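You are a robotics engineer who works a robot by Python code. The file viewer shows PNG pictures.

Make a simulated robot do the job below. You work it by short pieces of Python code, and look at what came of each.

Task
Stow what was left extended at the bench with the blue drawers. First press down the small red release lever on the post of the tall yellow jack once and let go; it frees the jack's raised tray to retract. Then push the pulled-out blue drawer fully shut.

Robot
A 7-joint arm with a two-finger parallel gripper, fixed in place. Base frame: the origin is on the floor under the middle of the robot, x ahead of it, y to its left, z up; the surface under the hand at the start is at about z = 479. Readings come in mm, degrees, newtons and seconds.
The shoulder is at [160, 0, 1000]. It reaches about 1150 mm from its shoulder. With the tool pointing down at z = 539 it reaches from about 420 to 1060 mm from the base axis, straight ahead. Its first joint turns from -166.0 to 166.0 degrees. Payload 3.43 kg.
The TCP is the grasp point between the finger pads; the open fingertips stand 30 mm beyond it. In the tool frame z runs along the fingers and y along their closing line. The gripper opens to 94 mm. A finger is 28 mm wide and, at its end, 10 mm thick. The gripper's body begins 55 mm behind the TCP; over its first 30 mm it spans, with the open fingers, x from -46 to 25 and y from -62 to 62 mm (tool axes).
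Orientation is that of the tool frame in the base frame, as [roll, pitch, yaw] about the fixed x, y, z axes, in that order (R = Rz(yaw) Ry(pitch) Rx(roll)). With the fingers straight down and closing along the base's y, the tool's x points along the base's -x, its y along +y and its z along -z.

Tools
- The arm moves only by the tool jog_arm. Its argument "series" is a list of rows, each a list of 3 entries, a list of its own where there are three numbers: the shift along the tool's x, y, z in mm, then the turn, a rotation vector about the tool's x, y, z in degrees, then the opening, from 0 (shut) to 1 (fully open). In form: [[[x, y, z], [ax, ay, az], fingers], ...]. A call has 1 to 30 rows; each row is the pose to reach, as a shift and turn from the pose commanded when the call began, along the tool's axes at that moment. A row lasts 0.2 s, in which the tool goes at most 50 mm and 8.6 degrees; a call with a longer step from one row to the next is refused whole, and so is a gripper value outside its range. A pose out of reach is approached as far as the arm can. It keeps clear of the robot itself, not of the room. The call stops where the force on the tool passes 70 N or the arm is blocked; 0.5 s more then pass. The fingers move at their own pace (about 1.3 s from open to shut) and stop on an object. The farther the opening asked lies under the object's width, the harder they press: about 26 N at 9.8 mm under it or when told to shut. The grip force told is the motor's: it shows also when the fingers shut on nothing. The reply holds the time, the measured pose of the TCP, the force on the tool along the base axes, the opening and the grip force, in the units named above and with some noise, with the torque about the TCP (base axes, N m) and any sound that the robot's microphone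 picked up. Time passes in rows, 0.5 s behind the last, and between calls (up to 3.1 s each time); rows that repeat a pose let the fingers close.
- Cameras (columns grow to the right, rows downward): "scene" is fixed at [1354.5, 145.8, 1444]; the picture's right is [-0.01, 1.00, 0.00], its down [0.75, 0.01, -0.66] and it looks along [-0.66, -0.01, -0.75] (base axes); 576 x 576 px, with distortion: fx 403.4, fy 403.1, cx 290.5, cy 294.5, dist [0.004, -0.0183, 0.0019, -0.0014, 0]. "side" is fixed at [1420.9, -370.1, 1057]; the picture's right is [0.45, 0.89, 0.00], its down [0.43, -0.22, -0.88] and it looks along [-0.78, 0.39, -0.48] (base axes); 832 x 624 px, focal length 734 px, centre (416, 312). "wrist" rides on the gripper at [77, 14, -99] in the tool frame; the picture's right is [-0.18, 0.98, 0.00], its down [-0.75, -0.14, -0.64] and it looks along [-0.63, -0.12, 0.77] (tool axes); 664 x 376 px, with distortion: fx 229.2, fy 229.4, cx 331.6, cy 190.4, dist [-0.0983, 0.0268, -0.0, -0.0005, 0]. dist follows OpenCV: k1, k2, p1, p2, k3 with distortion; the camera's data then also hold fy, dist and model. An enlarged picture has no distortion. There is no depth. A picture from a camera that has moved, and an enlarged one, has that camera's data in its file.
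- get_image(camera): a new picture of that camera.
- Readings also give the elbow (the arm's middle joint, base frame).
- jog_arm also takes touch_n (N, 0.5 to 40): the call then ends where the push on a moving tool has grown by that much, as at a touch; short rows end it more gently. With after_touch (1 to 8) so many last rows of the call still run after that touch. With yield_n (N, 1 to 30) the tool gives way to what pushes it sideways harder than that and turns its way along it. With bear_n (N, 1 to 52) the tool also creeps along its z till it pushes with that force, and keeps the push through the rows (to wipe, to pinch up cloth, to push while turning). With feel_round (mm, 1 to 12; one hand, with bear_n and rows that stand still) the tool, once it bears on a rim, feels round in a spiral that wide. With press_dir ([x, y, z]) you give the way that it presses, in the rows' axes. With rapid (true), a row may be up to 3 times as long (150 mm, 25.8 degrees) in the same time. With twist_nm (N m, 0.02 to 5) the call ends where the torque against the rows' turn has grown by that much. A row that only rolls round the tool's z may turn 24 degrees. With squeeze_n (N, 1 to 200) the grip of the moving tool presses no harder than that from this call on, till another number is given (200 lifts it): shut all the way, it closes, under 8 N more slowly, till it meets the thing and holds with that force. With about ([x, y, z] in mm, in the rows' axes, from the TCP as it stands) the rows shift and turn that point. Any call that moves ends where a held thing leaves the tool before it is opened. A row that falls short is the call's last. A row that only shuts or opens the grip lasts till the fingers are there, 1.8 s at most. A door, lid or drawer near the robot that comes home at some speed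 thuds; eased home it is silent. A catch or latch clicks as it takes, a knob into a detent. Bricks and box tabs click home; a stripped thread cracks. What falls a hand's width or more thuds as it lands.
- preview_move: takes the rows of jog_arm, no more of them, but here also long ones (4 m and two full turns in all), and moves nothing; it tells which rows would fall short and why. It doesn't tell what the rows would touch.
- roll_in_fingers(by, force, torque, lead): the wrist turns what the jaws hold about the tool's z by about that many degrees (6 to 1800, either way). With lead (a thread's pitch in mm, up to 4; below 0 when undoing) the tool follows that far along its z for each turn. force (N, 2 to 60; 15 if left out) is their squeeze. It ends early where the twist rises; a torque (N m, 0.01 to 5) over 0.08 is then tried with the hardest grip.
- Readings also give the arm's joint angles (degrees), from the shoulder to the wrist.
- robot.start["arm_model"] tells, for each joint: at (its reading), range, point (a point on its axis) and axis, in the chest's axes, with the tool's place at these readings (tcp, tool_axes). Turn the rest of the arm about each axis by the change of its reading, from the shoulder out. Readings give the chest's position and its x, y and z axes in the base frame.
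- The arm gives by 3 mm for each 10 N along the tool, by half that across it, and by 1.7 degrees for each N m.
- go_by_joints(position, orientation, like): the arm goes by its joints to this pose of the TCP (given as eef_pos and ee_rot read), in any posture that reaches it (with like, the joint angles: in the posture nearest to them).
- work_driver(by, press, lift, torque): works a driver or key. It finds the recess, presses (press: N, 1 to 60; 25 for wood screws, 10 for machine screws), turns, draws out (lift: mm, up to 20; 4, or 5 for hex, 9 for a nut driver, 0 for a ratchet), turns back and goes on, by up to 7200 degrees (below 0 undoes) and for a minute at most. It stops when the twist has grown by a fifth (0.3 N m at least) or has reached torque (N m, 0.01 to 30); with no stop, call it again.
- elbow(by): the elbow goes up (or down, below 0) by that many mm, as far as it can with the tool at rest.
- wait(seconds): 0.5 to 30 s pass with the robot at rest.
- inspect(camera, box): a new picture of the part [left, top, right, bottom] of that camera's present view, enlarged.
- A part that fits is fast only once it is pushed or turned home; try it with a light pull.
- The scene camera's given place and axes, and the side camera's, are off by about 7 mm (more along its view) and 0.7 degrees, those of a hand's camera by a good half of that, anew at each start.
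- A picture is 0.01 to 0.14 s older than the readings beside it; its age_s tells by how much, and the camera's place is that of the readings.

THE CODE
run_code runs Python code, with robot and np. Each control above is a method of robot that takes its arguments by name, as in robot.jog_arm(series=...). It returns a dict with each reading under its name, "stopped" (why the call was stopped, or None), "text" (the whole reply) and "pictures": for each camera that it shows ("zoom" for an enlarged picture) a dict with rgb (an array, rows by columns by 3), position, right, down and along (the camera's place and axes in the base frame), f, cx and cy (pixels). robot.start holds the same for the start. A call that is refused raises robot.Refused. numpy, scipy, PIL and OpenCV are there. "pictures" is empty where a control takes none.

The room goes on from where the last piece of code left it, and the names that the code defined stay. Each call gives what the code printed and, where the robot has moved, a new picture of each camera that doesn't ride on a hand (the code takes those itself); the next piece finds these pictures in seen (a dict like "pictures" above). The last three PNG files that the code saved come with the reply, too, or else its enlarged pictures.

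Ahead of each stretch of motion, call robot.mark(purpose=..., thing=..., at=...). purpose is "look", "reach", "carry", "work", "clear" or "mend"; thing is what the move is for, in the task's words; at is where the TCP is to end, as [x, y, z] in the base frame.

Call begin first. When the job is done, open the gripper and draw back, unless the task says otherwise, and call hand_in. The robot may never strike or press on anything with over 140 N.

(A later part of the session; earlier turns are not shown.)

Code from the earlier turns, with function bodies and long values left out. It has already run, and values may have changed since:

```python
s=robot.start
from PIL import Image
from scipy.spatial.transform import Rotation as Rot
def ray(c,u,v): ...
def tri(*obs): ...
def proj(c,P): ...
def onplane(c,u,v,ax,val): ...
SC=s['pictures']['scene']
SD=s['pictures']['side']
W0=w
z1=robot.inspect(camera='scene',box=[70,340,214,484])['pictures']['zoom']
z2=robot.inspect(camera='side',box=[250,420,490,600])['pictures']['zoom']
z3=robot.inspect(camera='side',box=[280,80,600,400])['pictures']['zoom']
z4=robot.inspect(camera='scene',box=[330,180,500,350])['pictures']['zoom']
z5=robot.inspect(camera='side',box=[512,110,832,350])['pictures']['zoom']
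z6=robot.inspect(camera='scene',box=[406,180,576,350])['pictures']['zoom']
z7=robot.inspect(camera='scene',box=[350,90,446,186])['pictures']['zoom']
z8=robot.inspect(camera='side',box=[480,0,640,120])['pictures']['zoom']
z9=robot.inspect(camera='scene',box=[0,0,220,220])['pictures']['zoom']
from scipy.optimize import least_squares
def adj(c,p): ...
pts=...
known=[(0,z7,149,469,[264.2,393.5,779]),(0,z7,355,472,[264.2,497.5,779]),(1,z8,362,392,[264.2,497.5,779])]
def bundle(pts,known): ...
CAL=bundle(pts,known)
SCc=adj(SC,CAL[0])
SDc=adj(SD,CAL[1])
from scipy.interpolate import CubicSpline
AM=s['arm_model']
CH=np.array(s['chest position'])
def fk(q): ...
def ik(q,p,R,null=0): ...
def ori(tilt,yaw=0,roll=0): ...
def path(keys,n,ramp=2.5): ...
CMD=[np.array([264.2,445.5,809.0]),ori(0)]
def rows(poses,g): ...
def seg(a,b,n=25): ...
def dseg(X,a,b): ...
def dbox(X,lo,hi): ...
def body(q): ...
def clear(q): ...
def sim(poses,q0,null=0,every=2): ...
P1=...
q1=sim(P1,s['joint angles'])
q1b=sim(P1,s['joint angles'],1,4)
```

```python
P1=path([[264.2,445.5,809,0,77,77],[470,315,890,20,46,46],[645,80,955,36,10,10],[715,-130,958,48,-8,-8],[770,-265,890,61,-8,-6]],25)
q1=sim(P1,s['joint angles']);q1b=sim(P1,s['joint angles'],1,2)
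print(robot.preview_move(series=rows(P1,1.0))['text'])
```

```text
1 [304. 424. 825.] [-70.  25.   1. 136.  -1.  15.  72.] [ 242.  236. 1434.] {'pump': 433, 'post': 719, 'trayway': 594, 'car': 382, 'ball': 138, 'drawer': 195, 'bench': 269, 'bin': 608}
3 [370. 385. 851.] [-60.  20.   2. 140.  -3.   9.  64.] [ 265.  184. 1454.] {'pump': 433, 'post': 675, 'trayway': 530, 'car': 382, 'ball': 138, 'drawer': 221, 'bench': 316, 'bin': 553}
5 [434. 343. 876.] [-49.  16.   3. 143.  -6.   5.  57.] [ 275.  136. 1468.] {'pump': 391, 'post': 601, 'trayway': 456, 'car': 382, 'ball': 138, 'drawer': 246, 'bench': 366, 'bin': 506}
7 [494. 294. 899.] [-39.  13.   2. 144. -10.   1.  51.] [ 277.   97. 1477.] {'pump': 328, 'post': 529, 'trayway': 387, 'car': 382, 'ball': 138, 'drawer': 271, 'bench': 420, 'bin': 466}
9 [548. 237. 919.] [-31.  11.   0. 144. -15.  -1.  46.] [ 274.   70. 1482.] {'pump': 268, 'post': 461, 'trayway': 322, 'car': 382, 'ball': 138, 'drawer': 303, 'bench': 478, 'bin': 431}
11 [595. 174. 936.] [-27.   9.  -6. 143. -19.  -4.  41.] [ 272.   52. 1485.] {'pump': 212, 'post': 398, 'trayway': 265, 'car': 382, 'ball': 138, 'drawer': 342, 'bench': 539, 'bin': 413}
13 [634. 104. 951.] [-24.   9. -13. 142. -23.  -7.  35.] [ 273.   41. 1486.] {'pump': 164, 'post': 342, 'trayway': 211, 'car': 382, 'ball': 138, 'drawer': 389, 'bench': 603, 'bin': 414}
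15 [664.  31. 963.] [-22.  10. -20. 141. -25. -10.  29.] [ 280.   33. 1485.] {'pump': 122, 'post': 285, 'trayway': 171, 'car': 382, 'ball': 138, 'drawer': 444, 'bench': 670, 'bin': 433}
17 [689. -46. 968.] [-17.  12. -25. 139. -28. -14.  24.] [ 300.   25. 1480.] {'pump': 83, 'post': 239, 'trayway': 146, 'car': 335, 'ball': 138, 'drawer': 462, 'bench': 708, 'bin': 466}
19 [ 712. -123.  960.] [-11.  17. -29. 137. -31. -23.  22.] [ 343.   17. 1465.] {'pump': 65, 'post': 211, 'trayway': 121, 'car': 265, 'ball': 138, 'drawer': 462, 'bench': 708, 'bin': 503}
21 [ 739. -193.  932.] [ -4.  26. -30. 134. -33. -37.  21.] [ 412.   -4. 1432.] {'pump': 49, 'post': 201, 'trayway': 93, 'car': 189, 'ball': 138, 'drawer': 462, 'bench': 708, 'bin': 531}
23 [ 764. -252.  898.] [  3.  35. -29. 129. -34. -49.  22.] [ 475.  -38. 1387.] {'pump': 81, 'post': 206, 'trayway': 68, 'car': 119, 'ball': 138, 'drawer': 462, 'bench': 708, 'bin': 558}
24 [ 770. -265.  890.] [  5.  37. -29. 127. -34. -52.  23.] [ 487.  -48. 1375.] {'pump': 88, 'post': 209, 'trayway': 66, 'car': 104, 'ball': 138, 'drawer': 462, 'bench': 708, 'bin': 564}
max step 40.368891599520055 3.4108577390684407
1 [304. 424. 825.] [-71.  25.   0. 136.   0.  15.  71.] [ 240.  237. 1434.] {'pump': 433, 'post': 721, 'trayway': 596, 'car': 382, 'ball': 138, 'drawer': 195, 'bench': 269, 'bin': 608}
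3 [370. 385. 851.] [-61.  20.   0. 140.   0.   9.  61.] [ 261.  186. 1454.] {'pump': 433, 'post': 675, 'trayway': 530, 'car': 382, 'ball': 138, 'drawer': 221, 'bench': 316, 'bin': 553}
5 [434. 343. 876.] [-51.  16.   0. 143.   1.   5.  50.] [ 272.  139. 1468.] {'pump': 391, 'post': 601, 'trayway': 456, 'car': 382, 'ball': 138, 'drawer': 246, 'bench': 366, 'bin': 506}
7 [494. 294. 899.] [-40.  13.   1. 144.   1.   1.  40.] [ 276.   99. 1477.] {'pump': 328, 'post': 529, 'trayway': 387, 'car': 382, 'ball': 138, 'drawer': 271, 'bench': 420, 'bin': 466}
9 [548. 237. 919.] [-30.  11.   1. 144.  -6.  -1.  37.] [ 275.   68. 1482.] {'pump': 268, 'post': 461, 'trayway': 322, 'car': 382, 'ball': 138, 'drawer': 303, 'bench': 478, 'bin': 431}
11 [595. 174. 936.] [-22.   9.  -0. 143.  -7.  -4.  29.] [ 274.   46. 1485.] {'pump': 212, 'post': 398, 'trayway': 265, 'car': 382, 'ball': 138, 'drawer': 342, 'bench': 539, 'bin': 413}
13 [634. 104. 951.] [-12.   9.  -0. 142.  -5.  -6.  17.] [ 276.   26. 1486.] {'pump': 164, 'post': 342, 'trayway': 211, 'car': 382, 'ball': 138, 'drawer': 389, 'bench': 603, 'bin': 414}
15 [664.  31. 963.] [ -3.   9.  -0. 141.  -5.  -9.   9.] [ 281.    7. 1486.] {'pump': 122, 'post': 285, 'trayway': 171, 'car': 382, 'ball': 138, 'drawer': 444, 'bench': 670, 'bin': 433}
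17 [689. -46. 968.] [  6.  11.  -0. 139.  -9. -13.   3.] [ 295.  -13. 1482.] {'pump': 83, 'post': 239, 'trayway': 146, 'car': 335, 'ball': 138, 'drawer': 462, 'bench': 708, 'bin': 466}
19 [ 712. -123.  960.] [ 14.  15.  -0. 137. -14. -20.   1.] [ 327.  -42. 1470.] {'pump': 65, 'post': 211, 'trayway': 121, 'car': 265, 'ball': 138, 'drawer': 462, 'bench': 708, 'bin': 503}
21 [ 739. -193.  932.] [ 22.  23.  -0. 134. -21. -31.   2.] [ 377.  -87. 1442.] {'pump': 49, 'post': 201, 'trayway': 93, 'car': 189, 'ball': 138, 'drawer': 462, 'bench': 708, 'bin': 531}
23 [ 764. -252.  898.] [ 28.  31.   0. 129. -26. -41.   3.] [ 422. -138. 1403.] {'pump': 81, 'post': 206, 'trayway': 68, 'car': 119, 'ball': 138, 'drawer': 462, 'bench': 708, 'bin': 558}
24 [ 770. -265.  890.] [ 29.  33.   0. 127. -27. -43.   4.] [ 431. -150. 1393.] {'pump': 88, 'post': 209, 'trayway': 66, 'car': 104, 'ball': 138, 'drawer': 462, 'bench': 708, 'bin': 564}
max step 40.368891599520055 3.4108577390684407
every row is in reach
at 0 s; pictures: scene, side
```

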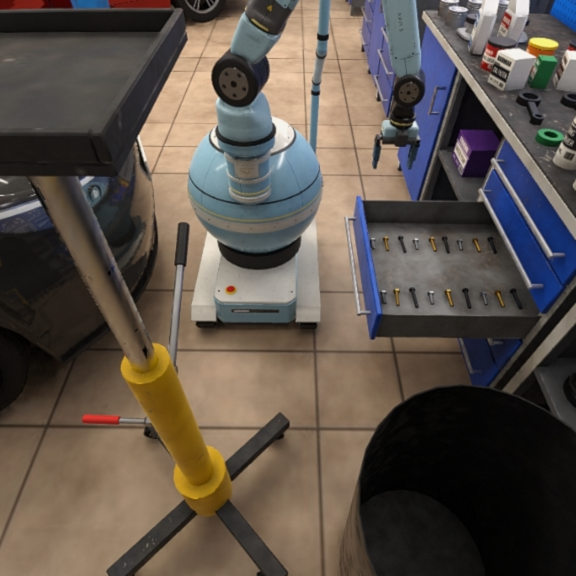

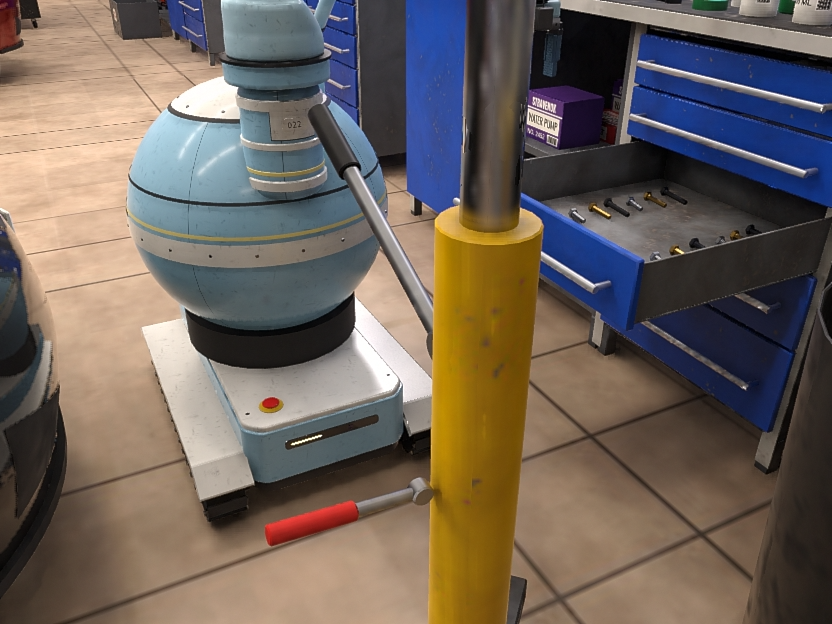

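```python
def go(poses,g=0.0,**kw):
    global last
    last=robot.jog_arm(series=rows(poses,g),**kw)
    print(last['text'])
    pm=np.array(last['eef_pos'])
    if last['stopped'] or np.linalg.norm(pm-poses[-1][0])>8:
        CMD[:]=[pm,Rot.from_euler('xyz',last['ee_rot'],degrees=True).as_matrix()]
    else: CMD[:]=list(poses[-1])
    return last
P1=path([[264.2,445.5,809,0,77,77],[485,330,890,18,45,45],[662,85,958,34,10,10],[722,-130,958,47,-8,-8],[775,-268,885,61,-7,-6]],25)
q1=sim(P1,s['joint angles'],0,5)
robot.mark(purpose='reach',thing='small red release lever',at=P1[-1][0].tolist())
go(P1,np.clip(np.linspace(1,-0.6,25),0,1))
W1=robot.get_image(camera='wrist')['pictures']['wrist'];Image.fromarray(W1['rgb']).save('w.png')
print(clear(last['joint angles']))
```

```text
4 [414. 377. 864.] [-54.  19.   2. 139.  -4.  10.  60.] [ 278.  167. 1457.] {'pump': 429, 'post': 636, 'trayway': 490, 'car': 382, 'ball': 138, 'drawer': 234, 'bench': 327, 'bin': 515}
9 [566. 251. 920.] [-30.  12.   2. 140. -11.   3.  43.] [ 288.   76. 1478.] {'pump': 277, 'post': 452, 'trayway': 309, 'car': 382, 'ball': 138, 'drawer': 300, 'bench': 462, 'bin': 410}
14 [665.  75. 960.] [-13.  10.  -5. 139. -22.  -3.  31.] [ 286.   26. 1484.] {'pump': 151, 'post': 304, 'trayway': 173, 'car': 382, 'ball': 138, 'drawer': 413, 'bench': 629, 'bin': 405}
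19 [ 720. -123.  960.] [ -4.  17. -21. 136. -29. -20.  18.] [ 341.   -1. 1466.] {'pump': 64, 'post': 204, 'trayway': 114, 'car': 265, 'ball': 138, 'drawer': 462, 'bench': 708, 'bin': 497}
24 [ 775. -268.  885.] [ 11.  36. -22. 126. -34. -50.  18.] [ 478.  -78. 1378.] {'pump': 90, 'post': 206, 'trayway': 62, 'car': 99, 'ball': 138, 'drawer': 462, 'bench': 708, 'bin': 565}
max step 41.327595791151005 3.6462137971994486
time_s: 6.2
eef_pos: [772.7, -271.0, 886.3]
ee_rot: [-169.1, 60.4, -174.4]
wrist_force: [-0.2, 0.2, -0.3]
moment: [-0.03, 0.0, 0.01]
gripper_width: 0.0
grip_force: 19.5
joint angles: [12.8, 35.6, -20.3, 126.7, -34.1, -49.2, 17.4]
elbow: [469.6, -86.8, 1381.8]
joints allow a turn about the tool's z of: [320.0, -280.0]
chest position: [160.1, 0.8, 998.9]
chest axes: [[1.0, 0.0, -0.0006], [0.0, 1.0, 0.0], [0.0006, 0.0, 1.0]]
{'pump': 93, 'post': 211, 'trayway': 66, 'car': 97, 'ball': 138, 'drawer': 462, 'bench': 708, 'bin': 569}
at 6 s; pictures: scene, side, w.png
```

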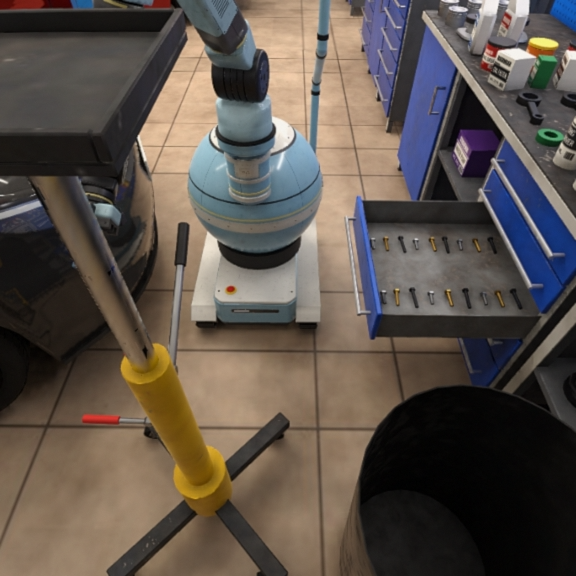

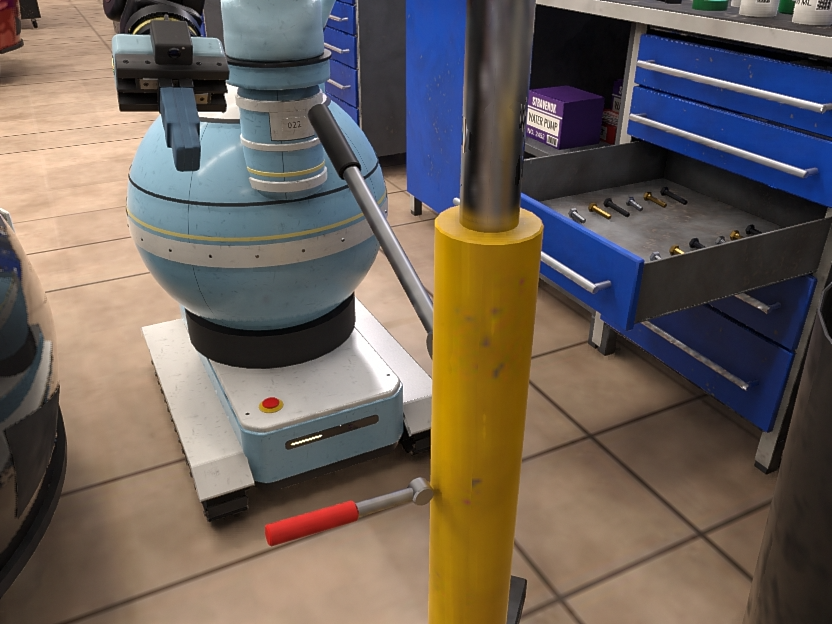

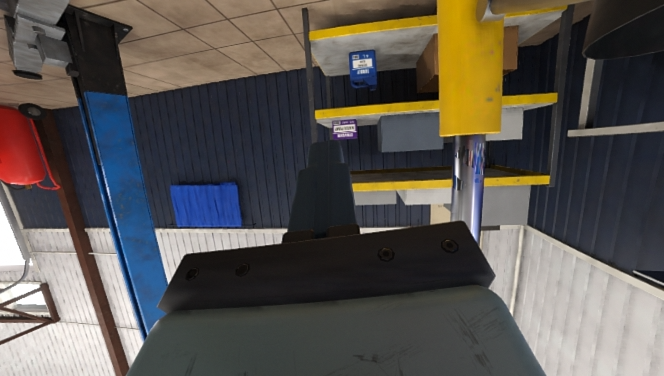

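```python
qn=np.array(last['joint angles'])
def ikq3(q,p,R,q3):
    f=lambda x:np.r_[(fk(x)[2]-p)/300,Rot.from_matrix(R@fk(x)[3].T).as_rotvec(),np.radians(x[2]-q3)]
    return least_squares(f,q).x
pT=np.array([950,-266,705.]);RT=ori(78,4)
qT=ikq3(qn,pT,RT,12);print(qT.round(1))
for u in np.linspace(0,1,9):
    q=qn+(qT-qn)*u;print(fk(q)[2].round(),fk(q)[0][3].round(),clear(q))
sim([(np.array([985,y,z]),RT) for y,z in ((-262,670),(-262,640),(-255,600),(-240,570))],qT,0,1)
print(Rot.from_matrix(RT).as_euler('xyz',degrees=True))
```

```text
[ 34.4  68.1  12.   94.7 -36.  -57.2   1.1]
[ 772. -270.  889.] [ 471.  -85. 1382.] {'pump': 93, 'post': 211, 'trayway': 66, 'car': 97, 'ball': 138, 'drawer': 462, 'bench': 708, 'bin': 569}
[ 801. -268.  863.] [ 493. -104. 1358.] {'pump': 89, 'post': 187, 'trayway': 38, 'car': 96, 'ball': 138, 'drawer': 462, 'bench': 708, 'bin': 552}
[ 827. -265.  837.] [ 513. -125. 1332.] {'pump': 84, 'post': 165, 'trayway': 24, 'car': 95, 'ball': 138, 'drawer': 462, 'bench': 708, 'bin': 536}
[ 852. -262.  811.] [ 529. -147. 1304.] {'pump': 80, 'post': 145, 'trayway': 30, 'car': 101, 'ball': 138, 'drawer': 462, 'bench': 708, 'bin': 523}
[ 875. -259.  785.] [ 541. -169. 1275.] {'pump': 75, 'post': 129, 'trayway': 27, 'car': 109, 'ball': 138, 'drawer': 462, 'bench': 708, 'bin': 511}
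[ 897. -257.  762.] [ 551. -193. 1245.] {'pump': 72, 'post': 116, 'trayway': 30, 'car': 110, 'ball': 138, 'drawer': 462, 'bench': 708, 'bin': 502}
[ 916. -257.  740.] [ 557. -216. 1213.] {'pump': 72, 'post': 107, 'trayway': 44, 'car': 108, 'ball': 138, 'drawer': 462, 'bench': 708, 'bin': 494}
[ 934. -260.  721.] [ 560. -239. 1181.] {'pump': 74, 'post': 103, 'trayway': 63, 'car': 108, 'ball': 138, 'drawer': 462, 'bench': 708, 'bin': 489}
[ 950. -266.  705.] [ 559. -262. 1148.] {'pump': 80, 'post': 101, 'trayway': 83, 'car': 104, 'ball': 138, 'drawer': 462, 'bench': 708, 'bin': 487}
0 [ 985 -262  670] [ 32.  73.  12.  87. -36. -55.   2.] [ 577. -254. 1104.] {'pump': 79, 'post': 76, 'trayway': 91, 'car': 112, 'ball': 138, 'drawer': 462, 'bench': 708, 'bin': 467}
1 [ 985 -262  640] [ 32.  76.  12.  85. -36. -56.   2.] [ 582. -255. 1077.] {'pump': 86, 'post': 76, 'trayway': 104, 'car': 111, 'ball': 138, 'drawer': 462, 'bench': 708, 'bin': 467}
2 [ 985 -255  600] [ 32.  81.  12.  81. -36. -57.   1.] [ 589. -252. 1041.] {'pump': 96, 'post': 70, 'trayway': 118, 'car': 117, 'ball': 138, 'drawer': 462, 'bench': 708, 'bin': 461}
3 [ 985 -240  570] [ 30.  84.  12.  79. -35. -57.  -0.] [ 595. -245. 1014.] {'pump': 84, 'post': 58, 'trayway': 127, 'car': 129, 'ball': 138, 'drawer': 462, 'bench': 708, 'bin': 448}
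max step 300.60106453570654 19.95877408049135
[-180.   78. -176.]
at 6 s; pictures: none, as the robot has not moved
```

```python
robot.mark(purpose='reach',thing='small red release lever',at=pT.tolist())
last=robot.go_by_joints(position=pT.tolist(),orientation=Rot.from_matrix(RT).as_euler('xyz',degrees=True).tolist(),like=qT.tolist())
print(last['text']);CMD[:]=[pT,RT]
print(clear(last['joint angles']))
W2=robot.get_image(camera='wrist')['pictures']['wrist'];Image.fromarray(W2['rgb']).resize((1328,752),Image.LANCZOS).save('w.png')
za=robot.inspect(camera='side',box=[160,320,480,560])['pictures']['zoom'];Image.fromarray(za['rgb']).save('z0.png')
zb=robot.inspect(camera='scene',box=[40,310,184,454])['pictures']['zoom'];Image.fromarray(zb['rgb']).save('z1.png')
Rm=Rot.from_euler('xyz',last['ee_rot'],degrees=True).as_matrix();tip2=np.array(last['eef_pos'])+30*Rm[:,2]
print(tip2,proj(adj(za,CAL[1]),tip2),proj(adj(zb,CAL[0]),tip2),2*proj(W2,tip2))
```

```text
time_s: 8.8
eef_pos: [950.2, -265.7, 704.4]
ee_rot: [-179.2, 78.1, -175.1]
wrist_force: [1.4, 0.7, -0.7]
moment: [-0.03, -0.01, -0.03]
gripper_width: 0.0
grip_force: 19.4
joint angles: [34.1, 67.6, 11.7, 95.0, -35.9, -57.4, 1.2]
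elbow: [560.0, -260.4, 1151.0]
chest position: [160.2, 0.8, 998.9]
chest axes: [[1.0, 0.0, -0.0007], [0.0, 1.0, 0.0], [0.0007, 0.0, 1.0]]
{'pump': 80, 'post': 100, 'trayway': 79, 'car': 104, 'ball': 138, 'drawer': 462, 'bench': 708, 'bin': 486}
[ 979.48091196 -263.61014219  698.21447744] [[316.45127134 331.83512493]] [[187.1932391  344.49262603]] [[662.07995312 307.58407408]]
at 9 s; pictures: scene, side, w.png, z0.png, z1.png
```

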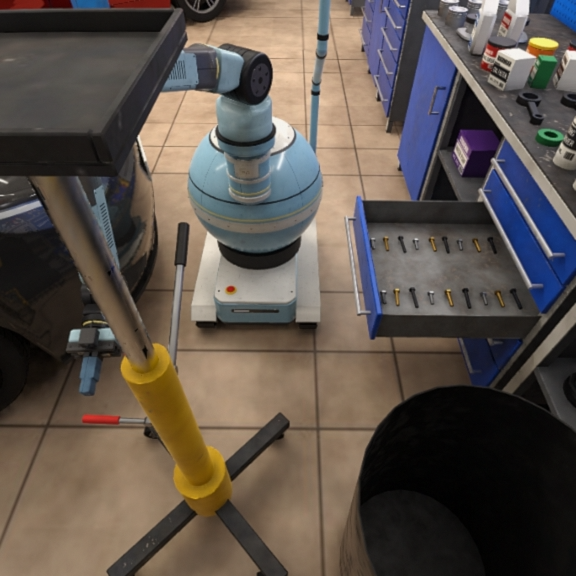

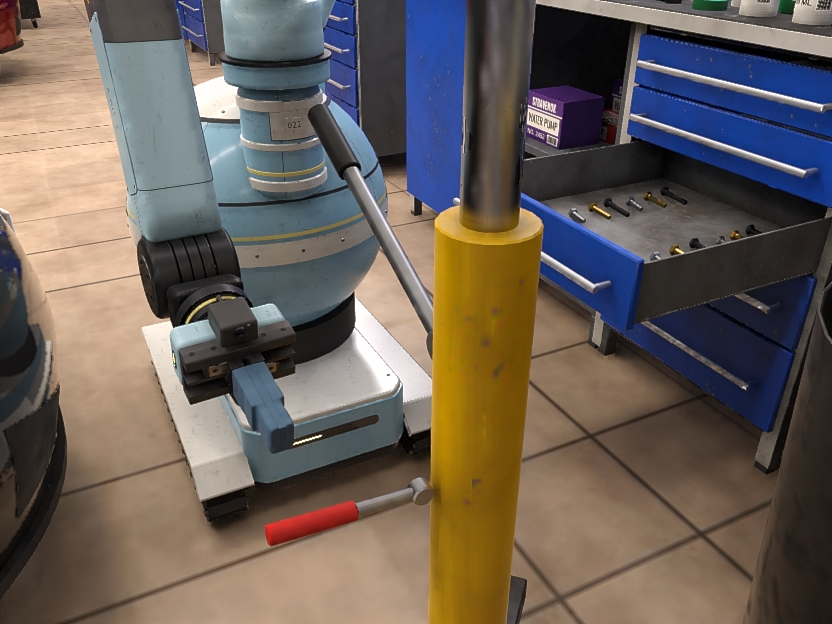

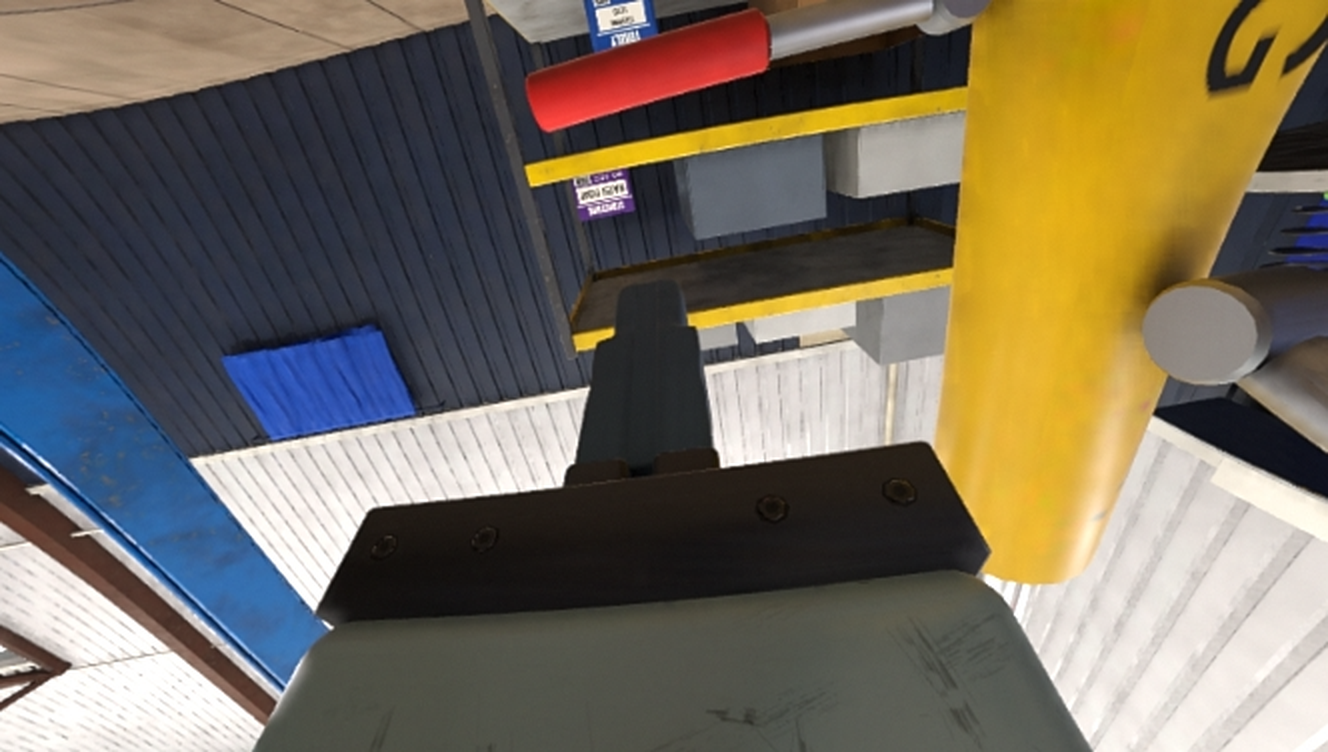

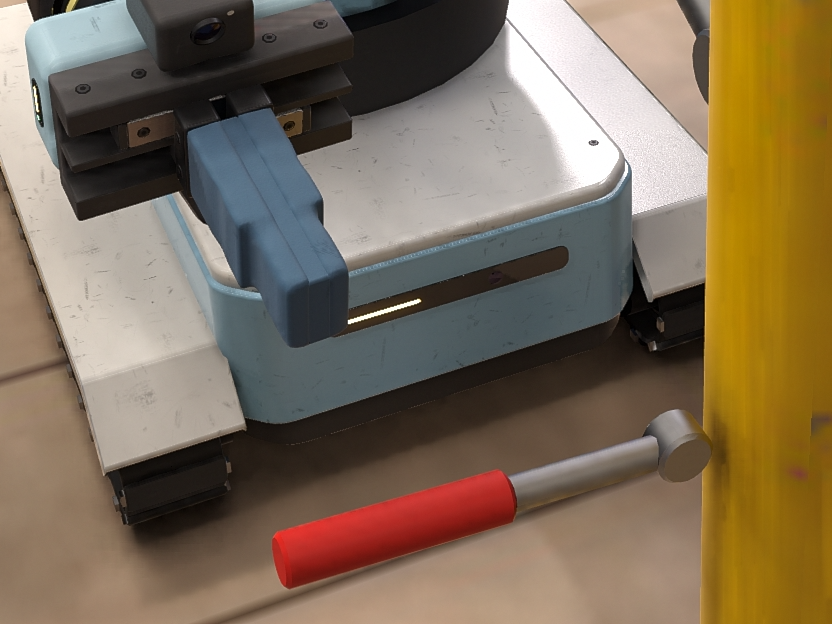

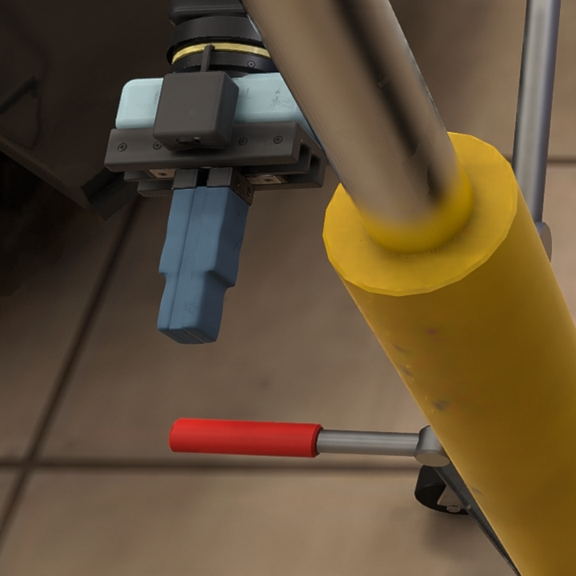

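```python
A=lambda c:adj(c,CAL[0]);B=lambda c:adj(c,CAL[1])
print('tip',tri((A(zb),187,336),(B(za),318,308)))
print('red tip',tri((A(zb),171,435),(B(za),281,559)),tri((A(zb),171,435),(B(za),281,559),(W2,535/2,103/2)))
print('red in',tri((A(zb),318,441),(B(za),508,496)),tri((A(zb),318,441),(B(za),508,496),(W2,766/2,40/2)))
print('step top',tri((A(zb),184,271),(B(za),284,213)))
print('lower tip edge in wrist',2*proj(W2,tip2+14*Rm[:,0]),2*proj(W2,tip2+12*Rm[:,0]))
print(fk(last['joint angles'])[2])
pts2=dict(pts)
pts2['red tip']=pts['red tip']+[(2,W2,535/2,103/2)];pts2['red in']=pts['red in']+[(2,W2,766/2,40/2)]
known2=known+[(0,zb,187,336,tip2),(1,za,318,308,tip2)]
CAL2=bundle(pts,known2)
CAL3=bundle(pts2,known2)
```

```text
tip (array([ 978. , -261.8,  705.1]), [0.3, 0.3])
red tip (array([1000.8, -287.4,  637.9]), [0.5, 0.5]) (array([ 997.4, -289.2,  632.5]), [1.6, 3.0, 2.0])
red in (array([ 998.9, -214.3,  628.6]), [0.1, 0.1]) (array([ 998.5, -215.6,  627.2]), [0.8, 1.8, 2.4])
step top (array([ 953.7, -263.4,  724.9]), [0.8, 0.8])
lower tip edge in wrist [[653.60353153 268.9095534 ]] [[654.87483885 274.70280381]]
[ 950.14157524 -265.38151337  709.29211351]
13.60068829850336 [[ 3.41  1.91 -0.22  0.24 -0.31 -0.05]
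 [ 3.49 -4.23 -3.46  0.14  0.21 -0.11]
 [-3.    1.75  2.54  0.19  0.15  0.19]]
red tip [1002.9 -288.8  630.7]
red in [1000.6 -215.3  621.9]
hub [1000.5 -154.8  617.8]
post [999.9 -99.2 852. ]
pump [640.7 -99.6 860.8]
hn [635.2 340.5 531.5]
hf [196.1 338.6 535.6]
foot [630.2 373.  532.5]
ftn [680.3 383.9 590.4]
fbn [678.4 383.2 470. ]
h2n [635.6 779.1 654.3]
h2f [193.8 776.7 656.6]
h2foot [629.8 813.3 655.5]
estop [ 265.4 -101.3  222.3]
b9 [253.3 852.5 492.6]
b4 [269.  583.2 493.4]
b5 [261.1 642.5 492.8]
18.847456628957858 [[ 3.66  1.89 -0.85  0.2  -0.29 -0.08]
 [ 3.18 -3.68 -2.97  0.08  0.2  -0.11]
 [-1.56  1.53  0.44  0.21  0.21  0.21]]
red tip [1002.1 -289.2  630.3]
red in [1002.4 -215.1  625.2]
hub [1000.8 -155.   618.5]
post [1000.3  -99.2  852.5]
pump [641.3 -99.5 861.1]
hn [635.7 340.  531.6]
hf [196.9 338.6 535.4]
foot [630.7 372.4 532.6]
ftn [680.8 383.3 590.4]
fbn [678.8 382.6 470. ]
h2n [635.8 778.7 653.3]
h2f [193.9 776.6 655.8]
h2foot [630.  812.9 654.5]
estop [ 265.6 -101.4  222.3]
b9 [254.1 851.5 492. ]
b4 [269.5 582.6 493.1]
b5 [261.7 641.8 492.5]
at 9 s; pictures: none, as the robot has not moved
```

```python
CAL=CAL3
robot.mark(purpose='reach',thing='small red release lever',at=[990,-264,664])
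go(path([[950,-266,705,78,4],[976,-265,686,78,4],[990,-264,664,78,4]],4))
robot.mark(purpose='work',thing='small red release lever',at=[990,-254,583])
zs=np.arange(661,582,-3.)
go([(np.array([990,-264+10*(max(0,645-z)/62)**2,z]),RT) for z in zs],touch_n=15)
za=robot.inspect(camera='side',box=[180,384,500,624])['pictures']['zoom'];Image.fromarray(za['rgb']).save('z0.png')
W3=robot.get_image(camera='wrist')['pictures']['wrist'];Image.fromarray(W3['rgb']).save('w.png')
```

```text
time_s: 10.1
eef_pos: [989.8, -262.9, 664.6]
ee_rot: [-179.3, 78.0, -175.3]
wrist_force: [-0.7, 0.1, 0.5]
moment: [-0.01, 0.01, -0.03]
gripper_width: 0.0
grip_force: 19.4
joint angles: [32.0, 73.6, 11.8, 86.1, -35.9, -54.7, 2.4]
elbow: [583.0, -251.7, 1100.2]
joints allow a turn about the tool's z of: [290.0, -260.0]
chest position: [160.3, 0.8, 998.9]
chest axes: [[1.0, 0.0, -0.0008], [0.0, 1.0, 0.0], [0.0008, 0.0, 1.0]]
time_s: 15.8
eef_pos: [990.9, -258.8, 596.5]
ee_rot: [179.7, 78.6, -176.1]
wrist_force: [-0.2, 0.0, 5.1]
moment: [0.06, -0.05, 0.03]
gripper_width: 0.0
grip_force: 19.6
joint angles: [31.2, 81.1, 11.4, 80.3, -36.1, -56.7, 1.7]
elbow: [592.4, -250.8, 1034.7]
joints allow a turn about the tool's z of: [260.0, -250.0]
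chest position: [160.0, 0.8, 998.9]
chest axes: [[1.0, 0.0, -0.0005], [0.0, 1.0, 0.0], [0.0005, 0.0, 1.0]]
heard: thud
stopped in row 26: the force on the tool changed by as much as was asked; the commanded pose now lies on the row's line, as far along as the tool got
at 16 s; pictures: scene, side, z0.png, w.png
```

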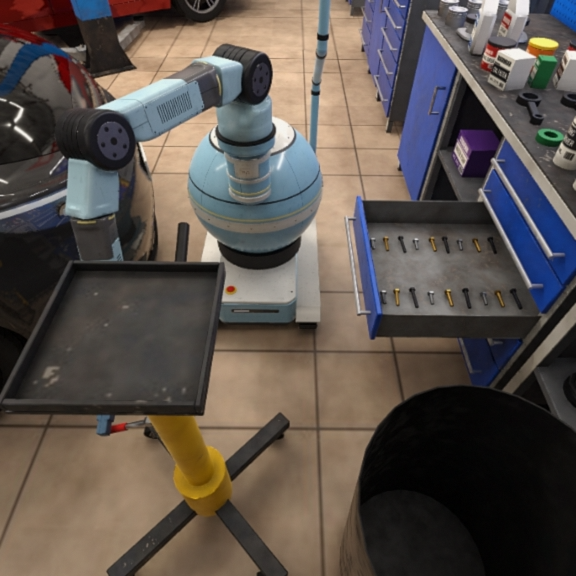

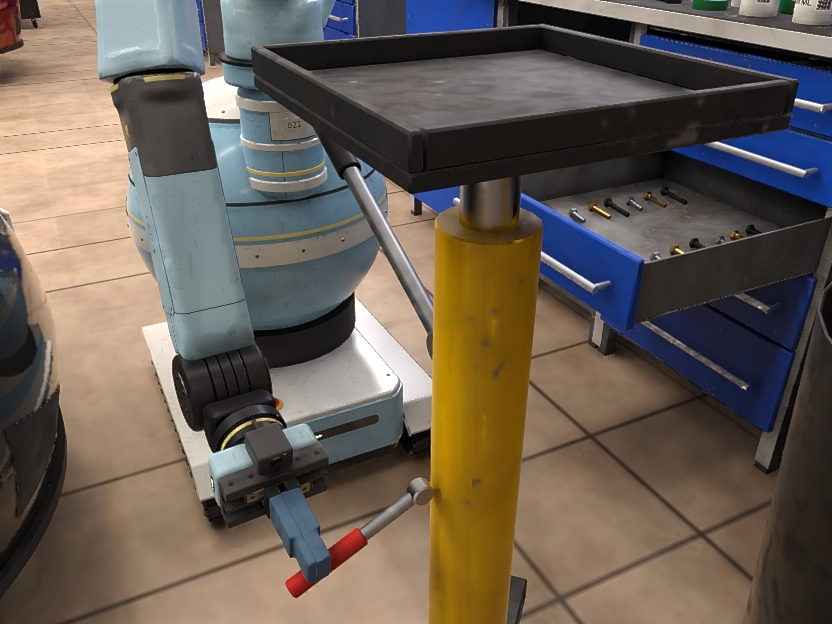

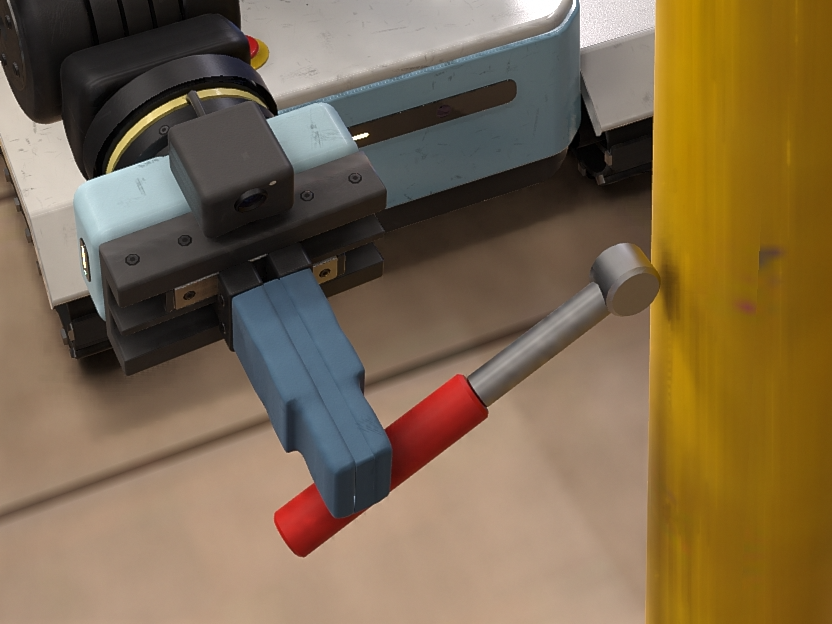

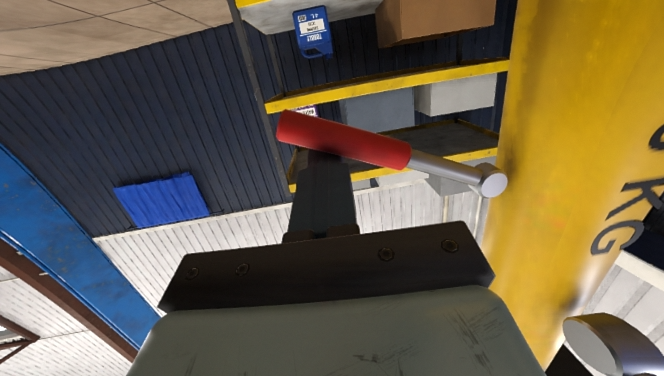

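```python
S1=A(seen['scene']);S2=B(seen['side'])
for a,b in [((69,261),(251,46)),((224,263),(543,24)),((0,402),(416,132)),((202,405),(798,80))]: print(tri((S1,*a),(S2,*b)))
def clear(q,dy=330):
    X,r=body(q)
    return {k:int((v-r).min()) for k,v in dict(pump=dseg(X,[641,-98,865],[950,-98,705])-16,post=dseg(X,[999,-98,0],[999,-98,930])-45,
      tray=dbox(X,[855,-245,905],[1145,45,970]),car=dbox(X,[-900,-2000,0],[700,-430,900]),ball=np.linalg.norm(X-[0,0,560],axis=1)-270,
      drawer=dbox(X,[150,dy,470],[682,810,595]),bench=dbox(X,[-900,765,640],[1500,1400,920]),bin=dseg(X,[1250,490,0],[1250,490,850])-290).items()}
CMD[:]=[np.array([990.5,-258.5,596.]),RT]
qn=np.array(last['joint angles'])
P2=[(np.array([990,y,z]),RT) for y,z in ((-260,606),(-262,622),(-264,640),(-264,657),(-265,672))]+path([[990,-265,672,78,4,0],[950,-268,705,77,3,0],[860,-272,785,70,0,0],[775,-265,880,60,-5,-4]],10,ramp=1.6)
q2=sim(P2,qn,0,3)
sv=list(CMD);CMD[:]=list(P2[-1])
P3=path([[775,-265,880,60,-5,-4],[712,-150,955,50,0,-3],[660,20,950,46,25,0],[580,190,830,52,58,0],[505,270,680,65,82,0],[470,300,580,75,90,0]],24)
q3=sim(P3,q2,0,2)
sim([(np.array([470,y,572]),ori(75,90)) for y in range(340,800,40)],q3,0,2)
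CMD[:]=sv
```

```text
(array([ 873.6, -228.4,  968. ]), [0.1, 0.1])
(array([871.5,  30.7, 966.5]), [1.8, 1.8])
(array([1127.5, -223.4,  965.2]), [0.3, 0.3])
(array([1126.5,   33.6,  964.4]), [1.6, 1.6])
2 [ 990 -264  640] [ 32.  77.  11.  84. -36. -55.   2.] [ 584. -252. 1075.] {'pump': 87, 'post': 75, 'tray': 112, 'car': 111, 'ball': 138, 'drawer': 462, 'bench': 708, 'bin': 467}
5 [ 974. -266.  685.] [ 33.  71.  12.  90. -35. -55.   2.] [ 572. -254. 1123.] {'pump': 81, 'post': 85, 'tray': 104, 'car': 109, 'ball': 138, 'drawer': 462, 'bench': 708, 'bin': 475}
8 [ 900. -271.  748.] [ 35.  60.  11. 105. -33. -56.   1.] [ 532. -255. 1214.] {'pump': 82, 'post': 127, 'tray': 86, 'car': 103, 'ball': 138, 'drawer': 462, 'bench': 708, 'bin': 511}
11 [ 831. -271.  816.] [ 37.  47.   9. 118. -31. -50.   1.] [ 480. -229. 1308.] {'pump': 83, 'post': 167, 'tray': 63, 'car': 89, 'ball': 138, 'drawer': 462, 'bench': 708, 'bin': 541}
14 [ 775. -265.  880.] [ 37.  35.   8. 126. -30. -41.   2.] [ 421. -185. 1384.] {'pump': 90, 'post': 204, 'tray': 57, 'car': 98, 'ball': 138, 'drawer': 462, 'bench': 708, 'bin': 564}
max step 32.45679136877088 2.913186170964296
1 [ 755. -233.  906.] [ 35.  29.   9. 130. -29. -36.   3.] [ 393. -155. 1414.] {'pump': 69, 'post': 203, 'tray': 67, 'car': 136, 'ball': 138, 'drawer': 462, 'bench': 708, 'bin': 554}
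3 [ 723. -175.  944.] [ 34.  21.  12. 135. -29. -27.   7.] [ 343. -110. 1453.] {'pump': 59, 'post': 210, 'tray': 100, 'car': 203, 'ball': 138, 'drawer': 462, 'bench': 708, 'bin': 536}
5 [ 697. -107.  964.] [ 34.  15.  19. 139. -36. -21.  14.] [ 304.  -81. 1472.] {'pump': 74, 'post': 227, 'tray': 127, 'car': 268, 'ball': 138, 'drawer': 462, 'bench': 708, 'bin': 502}
7 [676. -34. 963.] [ 34.  13.  25. 141. -44. -21.  19.] [ 293.  -69. 1477.] {'pump': 82, 'post': 255, 'tray': 148, 'car': 327, 'ball': 138, 'drawer': 462, 'bench': 708, 'bin': 464}
9 [655.  37. 944.] [ 31.  15.  28. 144. -46. -24.  16.] [ 309.  -65. 1473.] {'pump': 105, 'post': 298, 'tray': 170, 'car': 375, 'ball': 138, 'drawer': 424, 'bench': 684, 'bin': 432}
11 [630. 101. 911.] [ 25.  19.  28. 146. -43. -29.   6.] [ 351.  -65. 1458.] {'pump': 120, 'post': 326, 'tray': 201, 'car': 382, 'ball': 138, 'drawer': 358, 'bench': 629, 'bin': 413}
13 [602. 156. 867.] [ 18.  28.  26. 148. -40. -37.  -6.] [ 417.  -62. 1424.] {'pump': 137, 'post': 360, 'tray': 223, 'car': 382, 'ball': 138, 'drawer': 289, 'bench': 579, 'bin': 408}
15 [571. 202. 814.] [ 13.  39.  24. 148. -42. -45. -18.] [ 496.  -57. 1366.] {'pump': 161, 'post': 397, 'tray': 255, 'car': 382, 'ball': 138, 'drawer': 220, 'bench': 532, 'bin': 418}
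17 [539. 238. 755.] [ 10.  51.  23. 146. -49. -51. -27.] [ 570.  -52. 1281.] {'pump': 151, 'post': 409, 'tray': 291, 'car': 382, 'ball': 138, 'drawer': 151, 'bench': 494, 'bin': 435}
19 [509. 266. 691.] [  8.  64.  21. 141. -58. -55. -34.] [ 624.  -47. 1179.] {'pump': 116, 'post': 348, 'tray': 238, 'car': 382, 'ball': 138, 'drawer': 82, 'bench': 465, 'bin': 443}
21 [484. 288. 622.] [  7.  77.  19. 134. -68. -58. -36.] [ 653.  -42. 1072.] {'pump': 70, 'post': 273, 'tray': 166, 'car': 364, 'ball': 138, 'drawer': 15, 'bench': 443, 'bin': 452}
23 [470. 300. 580.] [  6.  84.  18. 128. -74. -60. -36.] [ 658.  -37. 1010.] {'pump': 46, 'post': 250, 'tray': 140, 'car': 348, 'ball': 138, 'drawer': -4, 'bench': 435, 'bin': 458}
max step 38.171038394444096 5.927461918481082
1 [470 380 572] [ -0.  86.  24. 124. -66. -58. -37.] [659.  22. 993.] {'pump': 95, 'post': 260, 'tray': 137, 'car': 382, 'ball': 138, 'drawer': -25, 'bench': 357, 'bin': 417}
3 [470 460 572] [ -7.  87.  30. 119. -59. -55. -37.] [653.  80. 986.] {'pump': 136, 'post': 287, 'tray': 145, 'car': 382, 'ball': 138, 'drawer': -38, 'bench': 279, 'bin': 386}
5 [470 540 572] [-13.  88.  34. 113. -53. -52. -36.] [641. 136. 979.] {'pump': 178, 'post': 326, 'tray': 173, 'car': 382, 'ball': 138, 'drawer': -38, 'bench': 202, 'bin': 366}
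7 [470 620 572] [-19.  89.  38. 105. -48. -49. -35.] [622. 190. 972.] {'pump': 219, 'post': 371, 'tray': 214, 'car': 382, 'ball': 138, 'drawer': -38, 'bench': 128, 'bin': 356}
9 [470 700 572] [-26.  91.  41.  95. -45. -44. -32.] [597. 240. 961.] {'pump': 259, 'post': 421, 'tray': 263, 'car': 382, 'ball': 138, 'drawer': -38, 'bench': 67, 'bin': 358}
11 [470 780 572] [-32.  93.  44.  84. -45. -38. -29.] [565. 288. 944.] {'pump': 295, 'post': 476, 'tray': 318, 'car': 382, 'ball': 138, 'drawer': -38, 'bench': 28, 'bin': 370}
max step 744.2539889043255 94.43001627857647
at 16 s; pictures: none, as the robot has not moved
```

```python
P2=[(np.array([990,y,z]),RT) for y,z in ((-260,606),(-262,622),(-264,640),(-264,657),(-265,672))]+path([[990,-265,672,78,4,0],[950,-268,705,77,3,0],[860,-272,785,70,0,0],[775,-258,882,60,-5,-4],[715,-130,958,49,-3,-4],[675,40,955,44,14,0]],20,ramp=1.8)
q2=sim(P2,qn,0,2)
print(robot.preview_move(series=rows(P2,0.0))['text'])
RD=ori(75,90)
for pD,q3_ in ((np.array([460,275,630.]),0),(np.array([460,275,630.]),8)):
    qD=ikq3(q3,pD,RD,q3_);print(qD.round(1))
    for u in np.linspace(0,1,9):
        q=q2+(qD-q2)*u;print(fk(q)[2].round(),fk(q)[0][3].round(),clear(q))
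    sim([(np.array([450,y,572]),RD) for y in range(300,800,40)],qD,0,3)
```

```text
1 [ 990 -262  622] [ 32.  78.  11.  82. -36. -56.   2.] [ 587. -252. 1059.] {'pump': 92, 'post': 73, 'tray': 119, 'car': 113, 'ball': 138, 'drawer': 462, 'bench': 708, 'bin': 465}
3 [ 990 -264  657] [ 32.  75.  12.  85. -36. -55.   3.] [ 582. -252. 1091.] {'pump': 83, 'post': 75, 'tray': 105, 'car': 111, 'ball': 138, 'drawer': 462, 'bench': 708, 'bin': 467}
5 [ 976. -266.  684.] [ 33.  71.  12.  89. -35. -55.   2.] [ 572. -254. 1121.] {'pump': 81, 'post': 84, 'tray': 104, 'car': 109, 'ball': 138, 'drawer': 462, 'bench': 708, 'bin': 475}
7 [ 924. -269.  727.] [ 35.  64.  11. 100. -34. -57.   1.] [ 547. -257. 1184.] {'pump': 81, 'post': 116, 'tray': 106, 'car': 104, 'ball': 138, 'drawer': 462, 'bench': 708, 'bin': 499}
9 [ 874. -271.  772.] [ 36.  55.  10. 110. -32. -54.   1.] [ 515. -249. 1249.] {'pump': 82, 'post': 140, 'tray': 70, 'car': 98, 'ball': 138, 'drawer': 462, 'bench': 708, 'bin': 522}
11 [ 827. -273.  820.] [ 37.  46.   9. 118. -31. -50.   1.] [ 476. -227. 1313.] {'pump': 85, 'post': 171, 'tray': 64, 'car': 87, 'ball': 138, 'drawer': 462, 'bench': 708, 'bin': 544}
13 [ 784. -264.  871.] [ 36.  37.   8. 125. -29. -43.   1.] [ 431. -191. 1374.] {'pump': 86, 'post': 197, 'tray': 54, 'car': 97, 'ball': 138, 'drawer': 462, 'bench': 708, 'bin': 558}
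15 [ 750. -227.  915.] [ 34.  28.   9. 131. -27. -34.   3.] [ 385. -143. 1423.] {'pump': 66, 'post': 204, 'tray': 72, 'car': 146, 'ball': 138, 'drawer': 462, 'bench': 708, 'bin': 551}
17 [ 727. -172.  946.] [ 30.  20.  10. 135. -23. -26.   4.] [ 346.  -99. 1454.] {'pump': 54, 'post': 205, 'tray': 96, 'car': 210, 'ball': 138, 'drawer': 462, 'bench': 708, 'bin': 529}
19 [ 709. -109.  962.] [ 26.  15.  12. 138. -20. -21.   5.] [ 317.  -66. 1470.] {'pump': 68, 'post': 214, 'tray': 114, 'car': 271, 'ball': 138, 'drawer': 462, 'bench': 708, 'bin': 496}
21 [693. -44. 964.] [ 22.  13.  16. 140. -19. -18.   6.] [ 303.  -46. 1477.] {'pump': 84, 'post': 235, 'tray': 130, 'car': 328, 'ball': 138, 'drawer': 462, 'bench': 708, 'bin': 459}
23 [679.  22. 957.] [ 19.  12.  19. 142. -18. -18.   6.] [ 302.  -33. 1479.] {'pump': 116, 'post': 268, 'tray': 145, 'car': 382, 'ball': 138, 'drawer': 446, 'bench': 683, 'bin': 425}
24 [675.  40. 955.] [ 17.  12.  20. 142. -18. -18.   6.] [ 304.  -29. 1478.] {'pump': 122, 'post': 279, 'tray': 149, 'car': 382, 'ball': 138, 'drawer': 432, 'bench': 667, 'bin': 416}
max step 33.690164630224686 3.3545909021689986
every row is in reach
[-14.2  75.1   0.  134.8 -70.3 -83.9 -29. ]
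[675.  40. 955.] [ 304.  -29. 1478.] {'pump': 122, 'post': 279, 'tray': 149, 'car': 382, 'ball': 138, 'drawer': 432, 'bench': 667, 'bin': 416}
[689.  73. 912.] [ 367.  -36. 1454.] {'pump': 105, 'post': 278, 'tray': 139, 'car': 382, 'ball': 138, 'drawer': 377, 'bench': 640, 'bin': 380}
[691. 111. 866.] [ 429.  -33. 1421.] {'pump': 96, 'post': 278, 'tray': 146, 'car': 382, 'ball': 138, 'drawer': 317, 'bench': 612, 'bin': 354}
[680. 150. 819.] [ 485.  -22. 1380.] {'pump': 106, 'post': 295, 'tray': 154, 'car': 382, 'ball': 138, 'drawer': 254, 'bench': 586, 'bin': 342}
[656. 188. 773.] [ 535.   -2. 1331.] {'pump': 107, 'post': 324, 'tray': 189, 'car': 382, 'ball': 138, 'drawer': 194, 'bench': 546, 'bin': 345}
[620. 223. 729.] [ 576.   23. 1277.] {'pump': 118, 'post': 360, 'tray': 239, 'car': 382, 'ball': 138, 'drawer': 138, 'bench': 510, 'bin': 364}
[574. 250. 690.] [ 607.   54. 1218.] {'pump': 128, 'post': 372, 'tray': 240, 'car': 382, 'ball': 138, 'drawer': 90, 'bench': 482, 'bin': 399}
[519. 268. 657.] [ 628.   87. 1154.] {'pump': 139, 'post': 364, 'tray': 225, 'car': 382, 'ball': 138, 'drawer': 54, 'bench': 463, 'bin': 433}
[460. 275. 630.] [ 637.  122. 1088.] {'pump': 152, 'post': 346, 'tray': 199, 'car': 382, 'ball': 138, 'drawer': 31, 'bench': 455, 'bin': 403}
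2 [450 380 572] [-21.  81.   9. 126. -59. -80. -28.] [ 623.  186. 1034.] {'pump': 228, 'post': 377, 'tray': 219, 'car': 382, 'ball': 138, 'drawer': -25, 'bench': 357, 'bin': 370}
5 [450 500 572] [-28.  81.  16. 118. -49. -72. -25.] [ 593.  247. 1042.] {'pump': 287, 'post': 439, 'tray': 278, 'car': 382, 'ball': 138, 'drawer': -38, 'bench': 240, 'bin': 376}
8 [450 620 572] [-35.  81.  22. 106. -43. -64. -21.] [ 558.  301. 1038.] {'pump': 325, 'post': 499, 'tray': 338, 'car': 382, 'ball': 138, 'drawer': -38, 'bench': 128, 'bin': 391}
11 [450 740 572] [-42.  83.  25.  91. -39. -54. -16.] [ 518.  349. 1019.] {'pump': 355, 'post': 557, 'tray': 396, 'car': 382, 'ball': 138, 'drawer': -38, 'bench': 52, 'bin': 414}
12 [450 780 572] [-44.  85.  26.  85. -39. -50. -14.] [ 503.  364. 1008.] {'pump': 364, 'post': 577, 'tray': 416, 'car': 382, 'ball': 138, 'drawer': -38, 'bench': 28, 'bin': 423}
max step 777.5850435804433 86.04210112280981
[ -4.2  75.7   8.  134.8 -72.7 -73.7 -32.4]
[675.  40. 955.] [ 304.  -29. 1478.] {'pump': 122, 'post': 279, 'tray': 149, 'car': 382, 'ball': 138, 'drawer': 432, 'bench': 667, 'bin': 416}
[686.  70. 909.] [ 367.  -40. 1454.] {'pump': 102, 'post': 278, 'tray': 141, 'car': 382, 'ball': 138, 'drawer': 377, 'bench': 643, 'bin': 384}
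[686. 104. 861.] [ 428.  -44. 1420.] {'pump': 90, 'post': 277, 'tray': 148, 'car': 382, 'ball': 138, 'drawer': 317, 'bench': 619, 'bin': 362}
[675. 140. 813.] [ 484.  -41. 1378.] {'pump': 97, 'post': 293, 'tray': 155, 'car': 382, 'ball': 138, 'drawer': 256, 'bench': 596, 'bin': 352}
[652. 176. 766.] [ 535.  -32. 1330.] {'pump': 98, 'post': 320, 'tray': 188, 'car': 382, 'ball': 138, 'drawer': 196, 'bench': 559, 'bin': 355}
[617. 210. 723.] [ 578.  -18. 1274.] {'pump': 105, 'post': 355, 'tray': 238, 'car': 382, 'ball': 138, 'drawer': 141, 'bench': 523, 'bin': 373}
[572. 239. 685.] [ 612.   -0. 1214.] {'pump': 109, 'post': 358, 'tray': 236, 'car': 382, 'ball': 138, 'drawer': 94, 'bench': 493, 'bin': 403}
[519. 261. 654.] [ 637.   20. 1150.] {'pump': 110, 'post': 334, 'tray': 214, 'car': 382, 'ball': 138, 'drawer': 56, 'bench': 470, 'bin': 435}
[460. 275. 630.] [ 651.   43. 1082.] {'pump': 111, 'post': 300, 'tray': 172, 'car': 382, 'ball': 138, 'drawer': 31, 'bench': 455, 'bin': 432}
2 [450 380 572] [-12.  83.  16. 126. -62. -71. -34.] [ 646.  116. 1018.] {'pump': 174, 'post': 316, 'tray': 165, 'car': 382, 'ball': 138, 'drawer': -25, 'bench': 357, 'bin': 380}
5 [450 500 572] [-20.  84.  24. 118. -52. -65. -31.] [ 623.  188. 1018.] {'pump': 234, 'post': 375, 'tray': 216, 'car': 382, 'ball': 138, 'drawer': -38, 'bench': 240, 'bin': 365}
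8 [450 620 572] [-28.  85.  29. 106. -45. -58. -28.] [ 591.  254. 1011.] {'pump': 282, 'post': 439, 'tray': 278, 'car': 382, 'ball': 138, 'drawer': -38, 'bench': 128, 'bin': 368}
11 [450 740 572] [-36.  87.  33.  91. -41. -49. -24.] [550. 313. 992.] {'pump': 323, 'post': 507, 'tray': 346, 'car': 382, 'ball': 138, 'drawer': -38, 'bench': 52, 'bin': 385}
12 [450 780 572] [-39.  88.  34.  85. -41. -45. -22.] [534. 332. 982.] {'pump': 336, 'post': 530, 'tray': 370, 'car': 382, 'ball': 138, 'drawer': -38, 'bench': 28, 'bin': 395}
max step 777.5850435804433 86.04210112280981
at 18 s; pictures: scene, side
```

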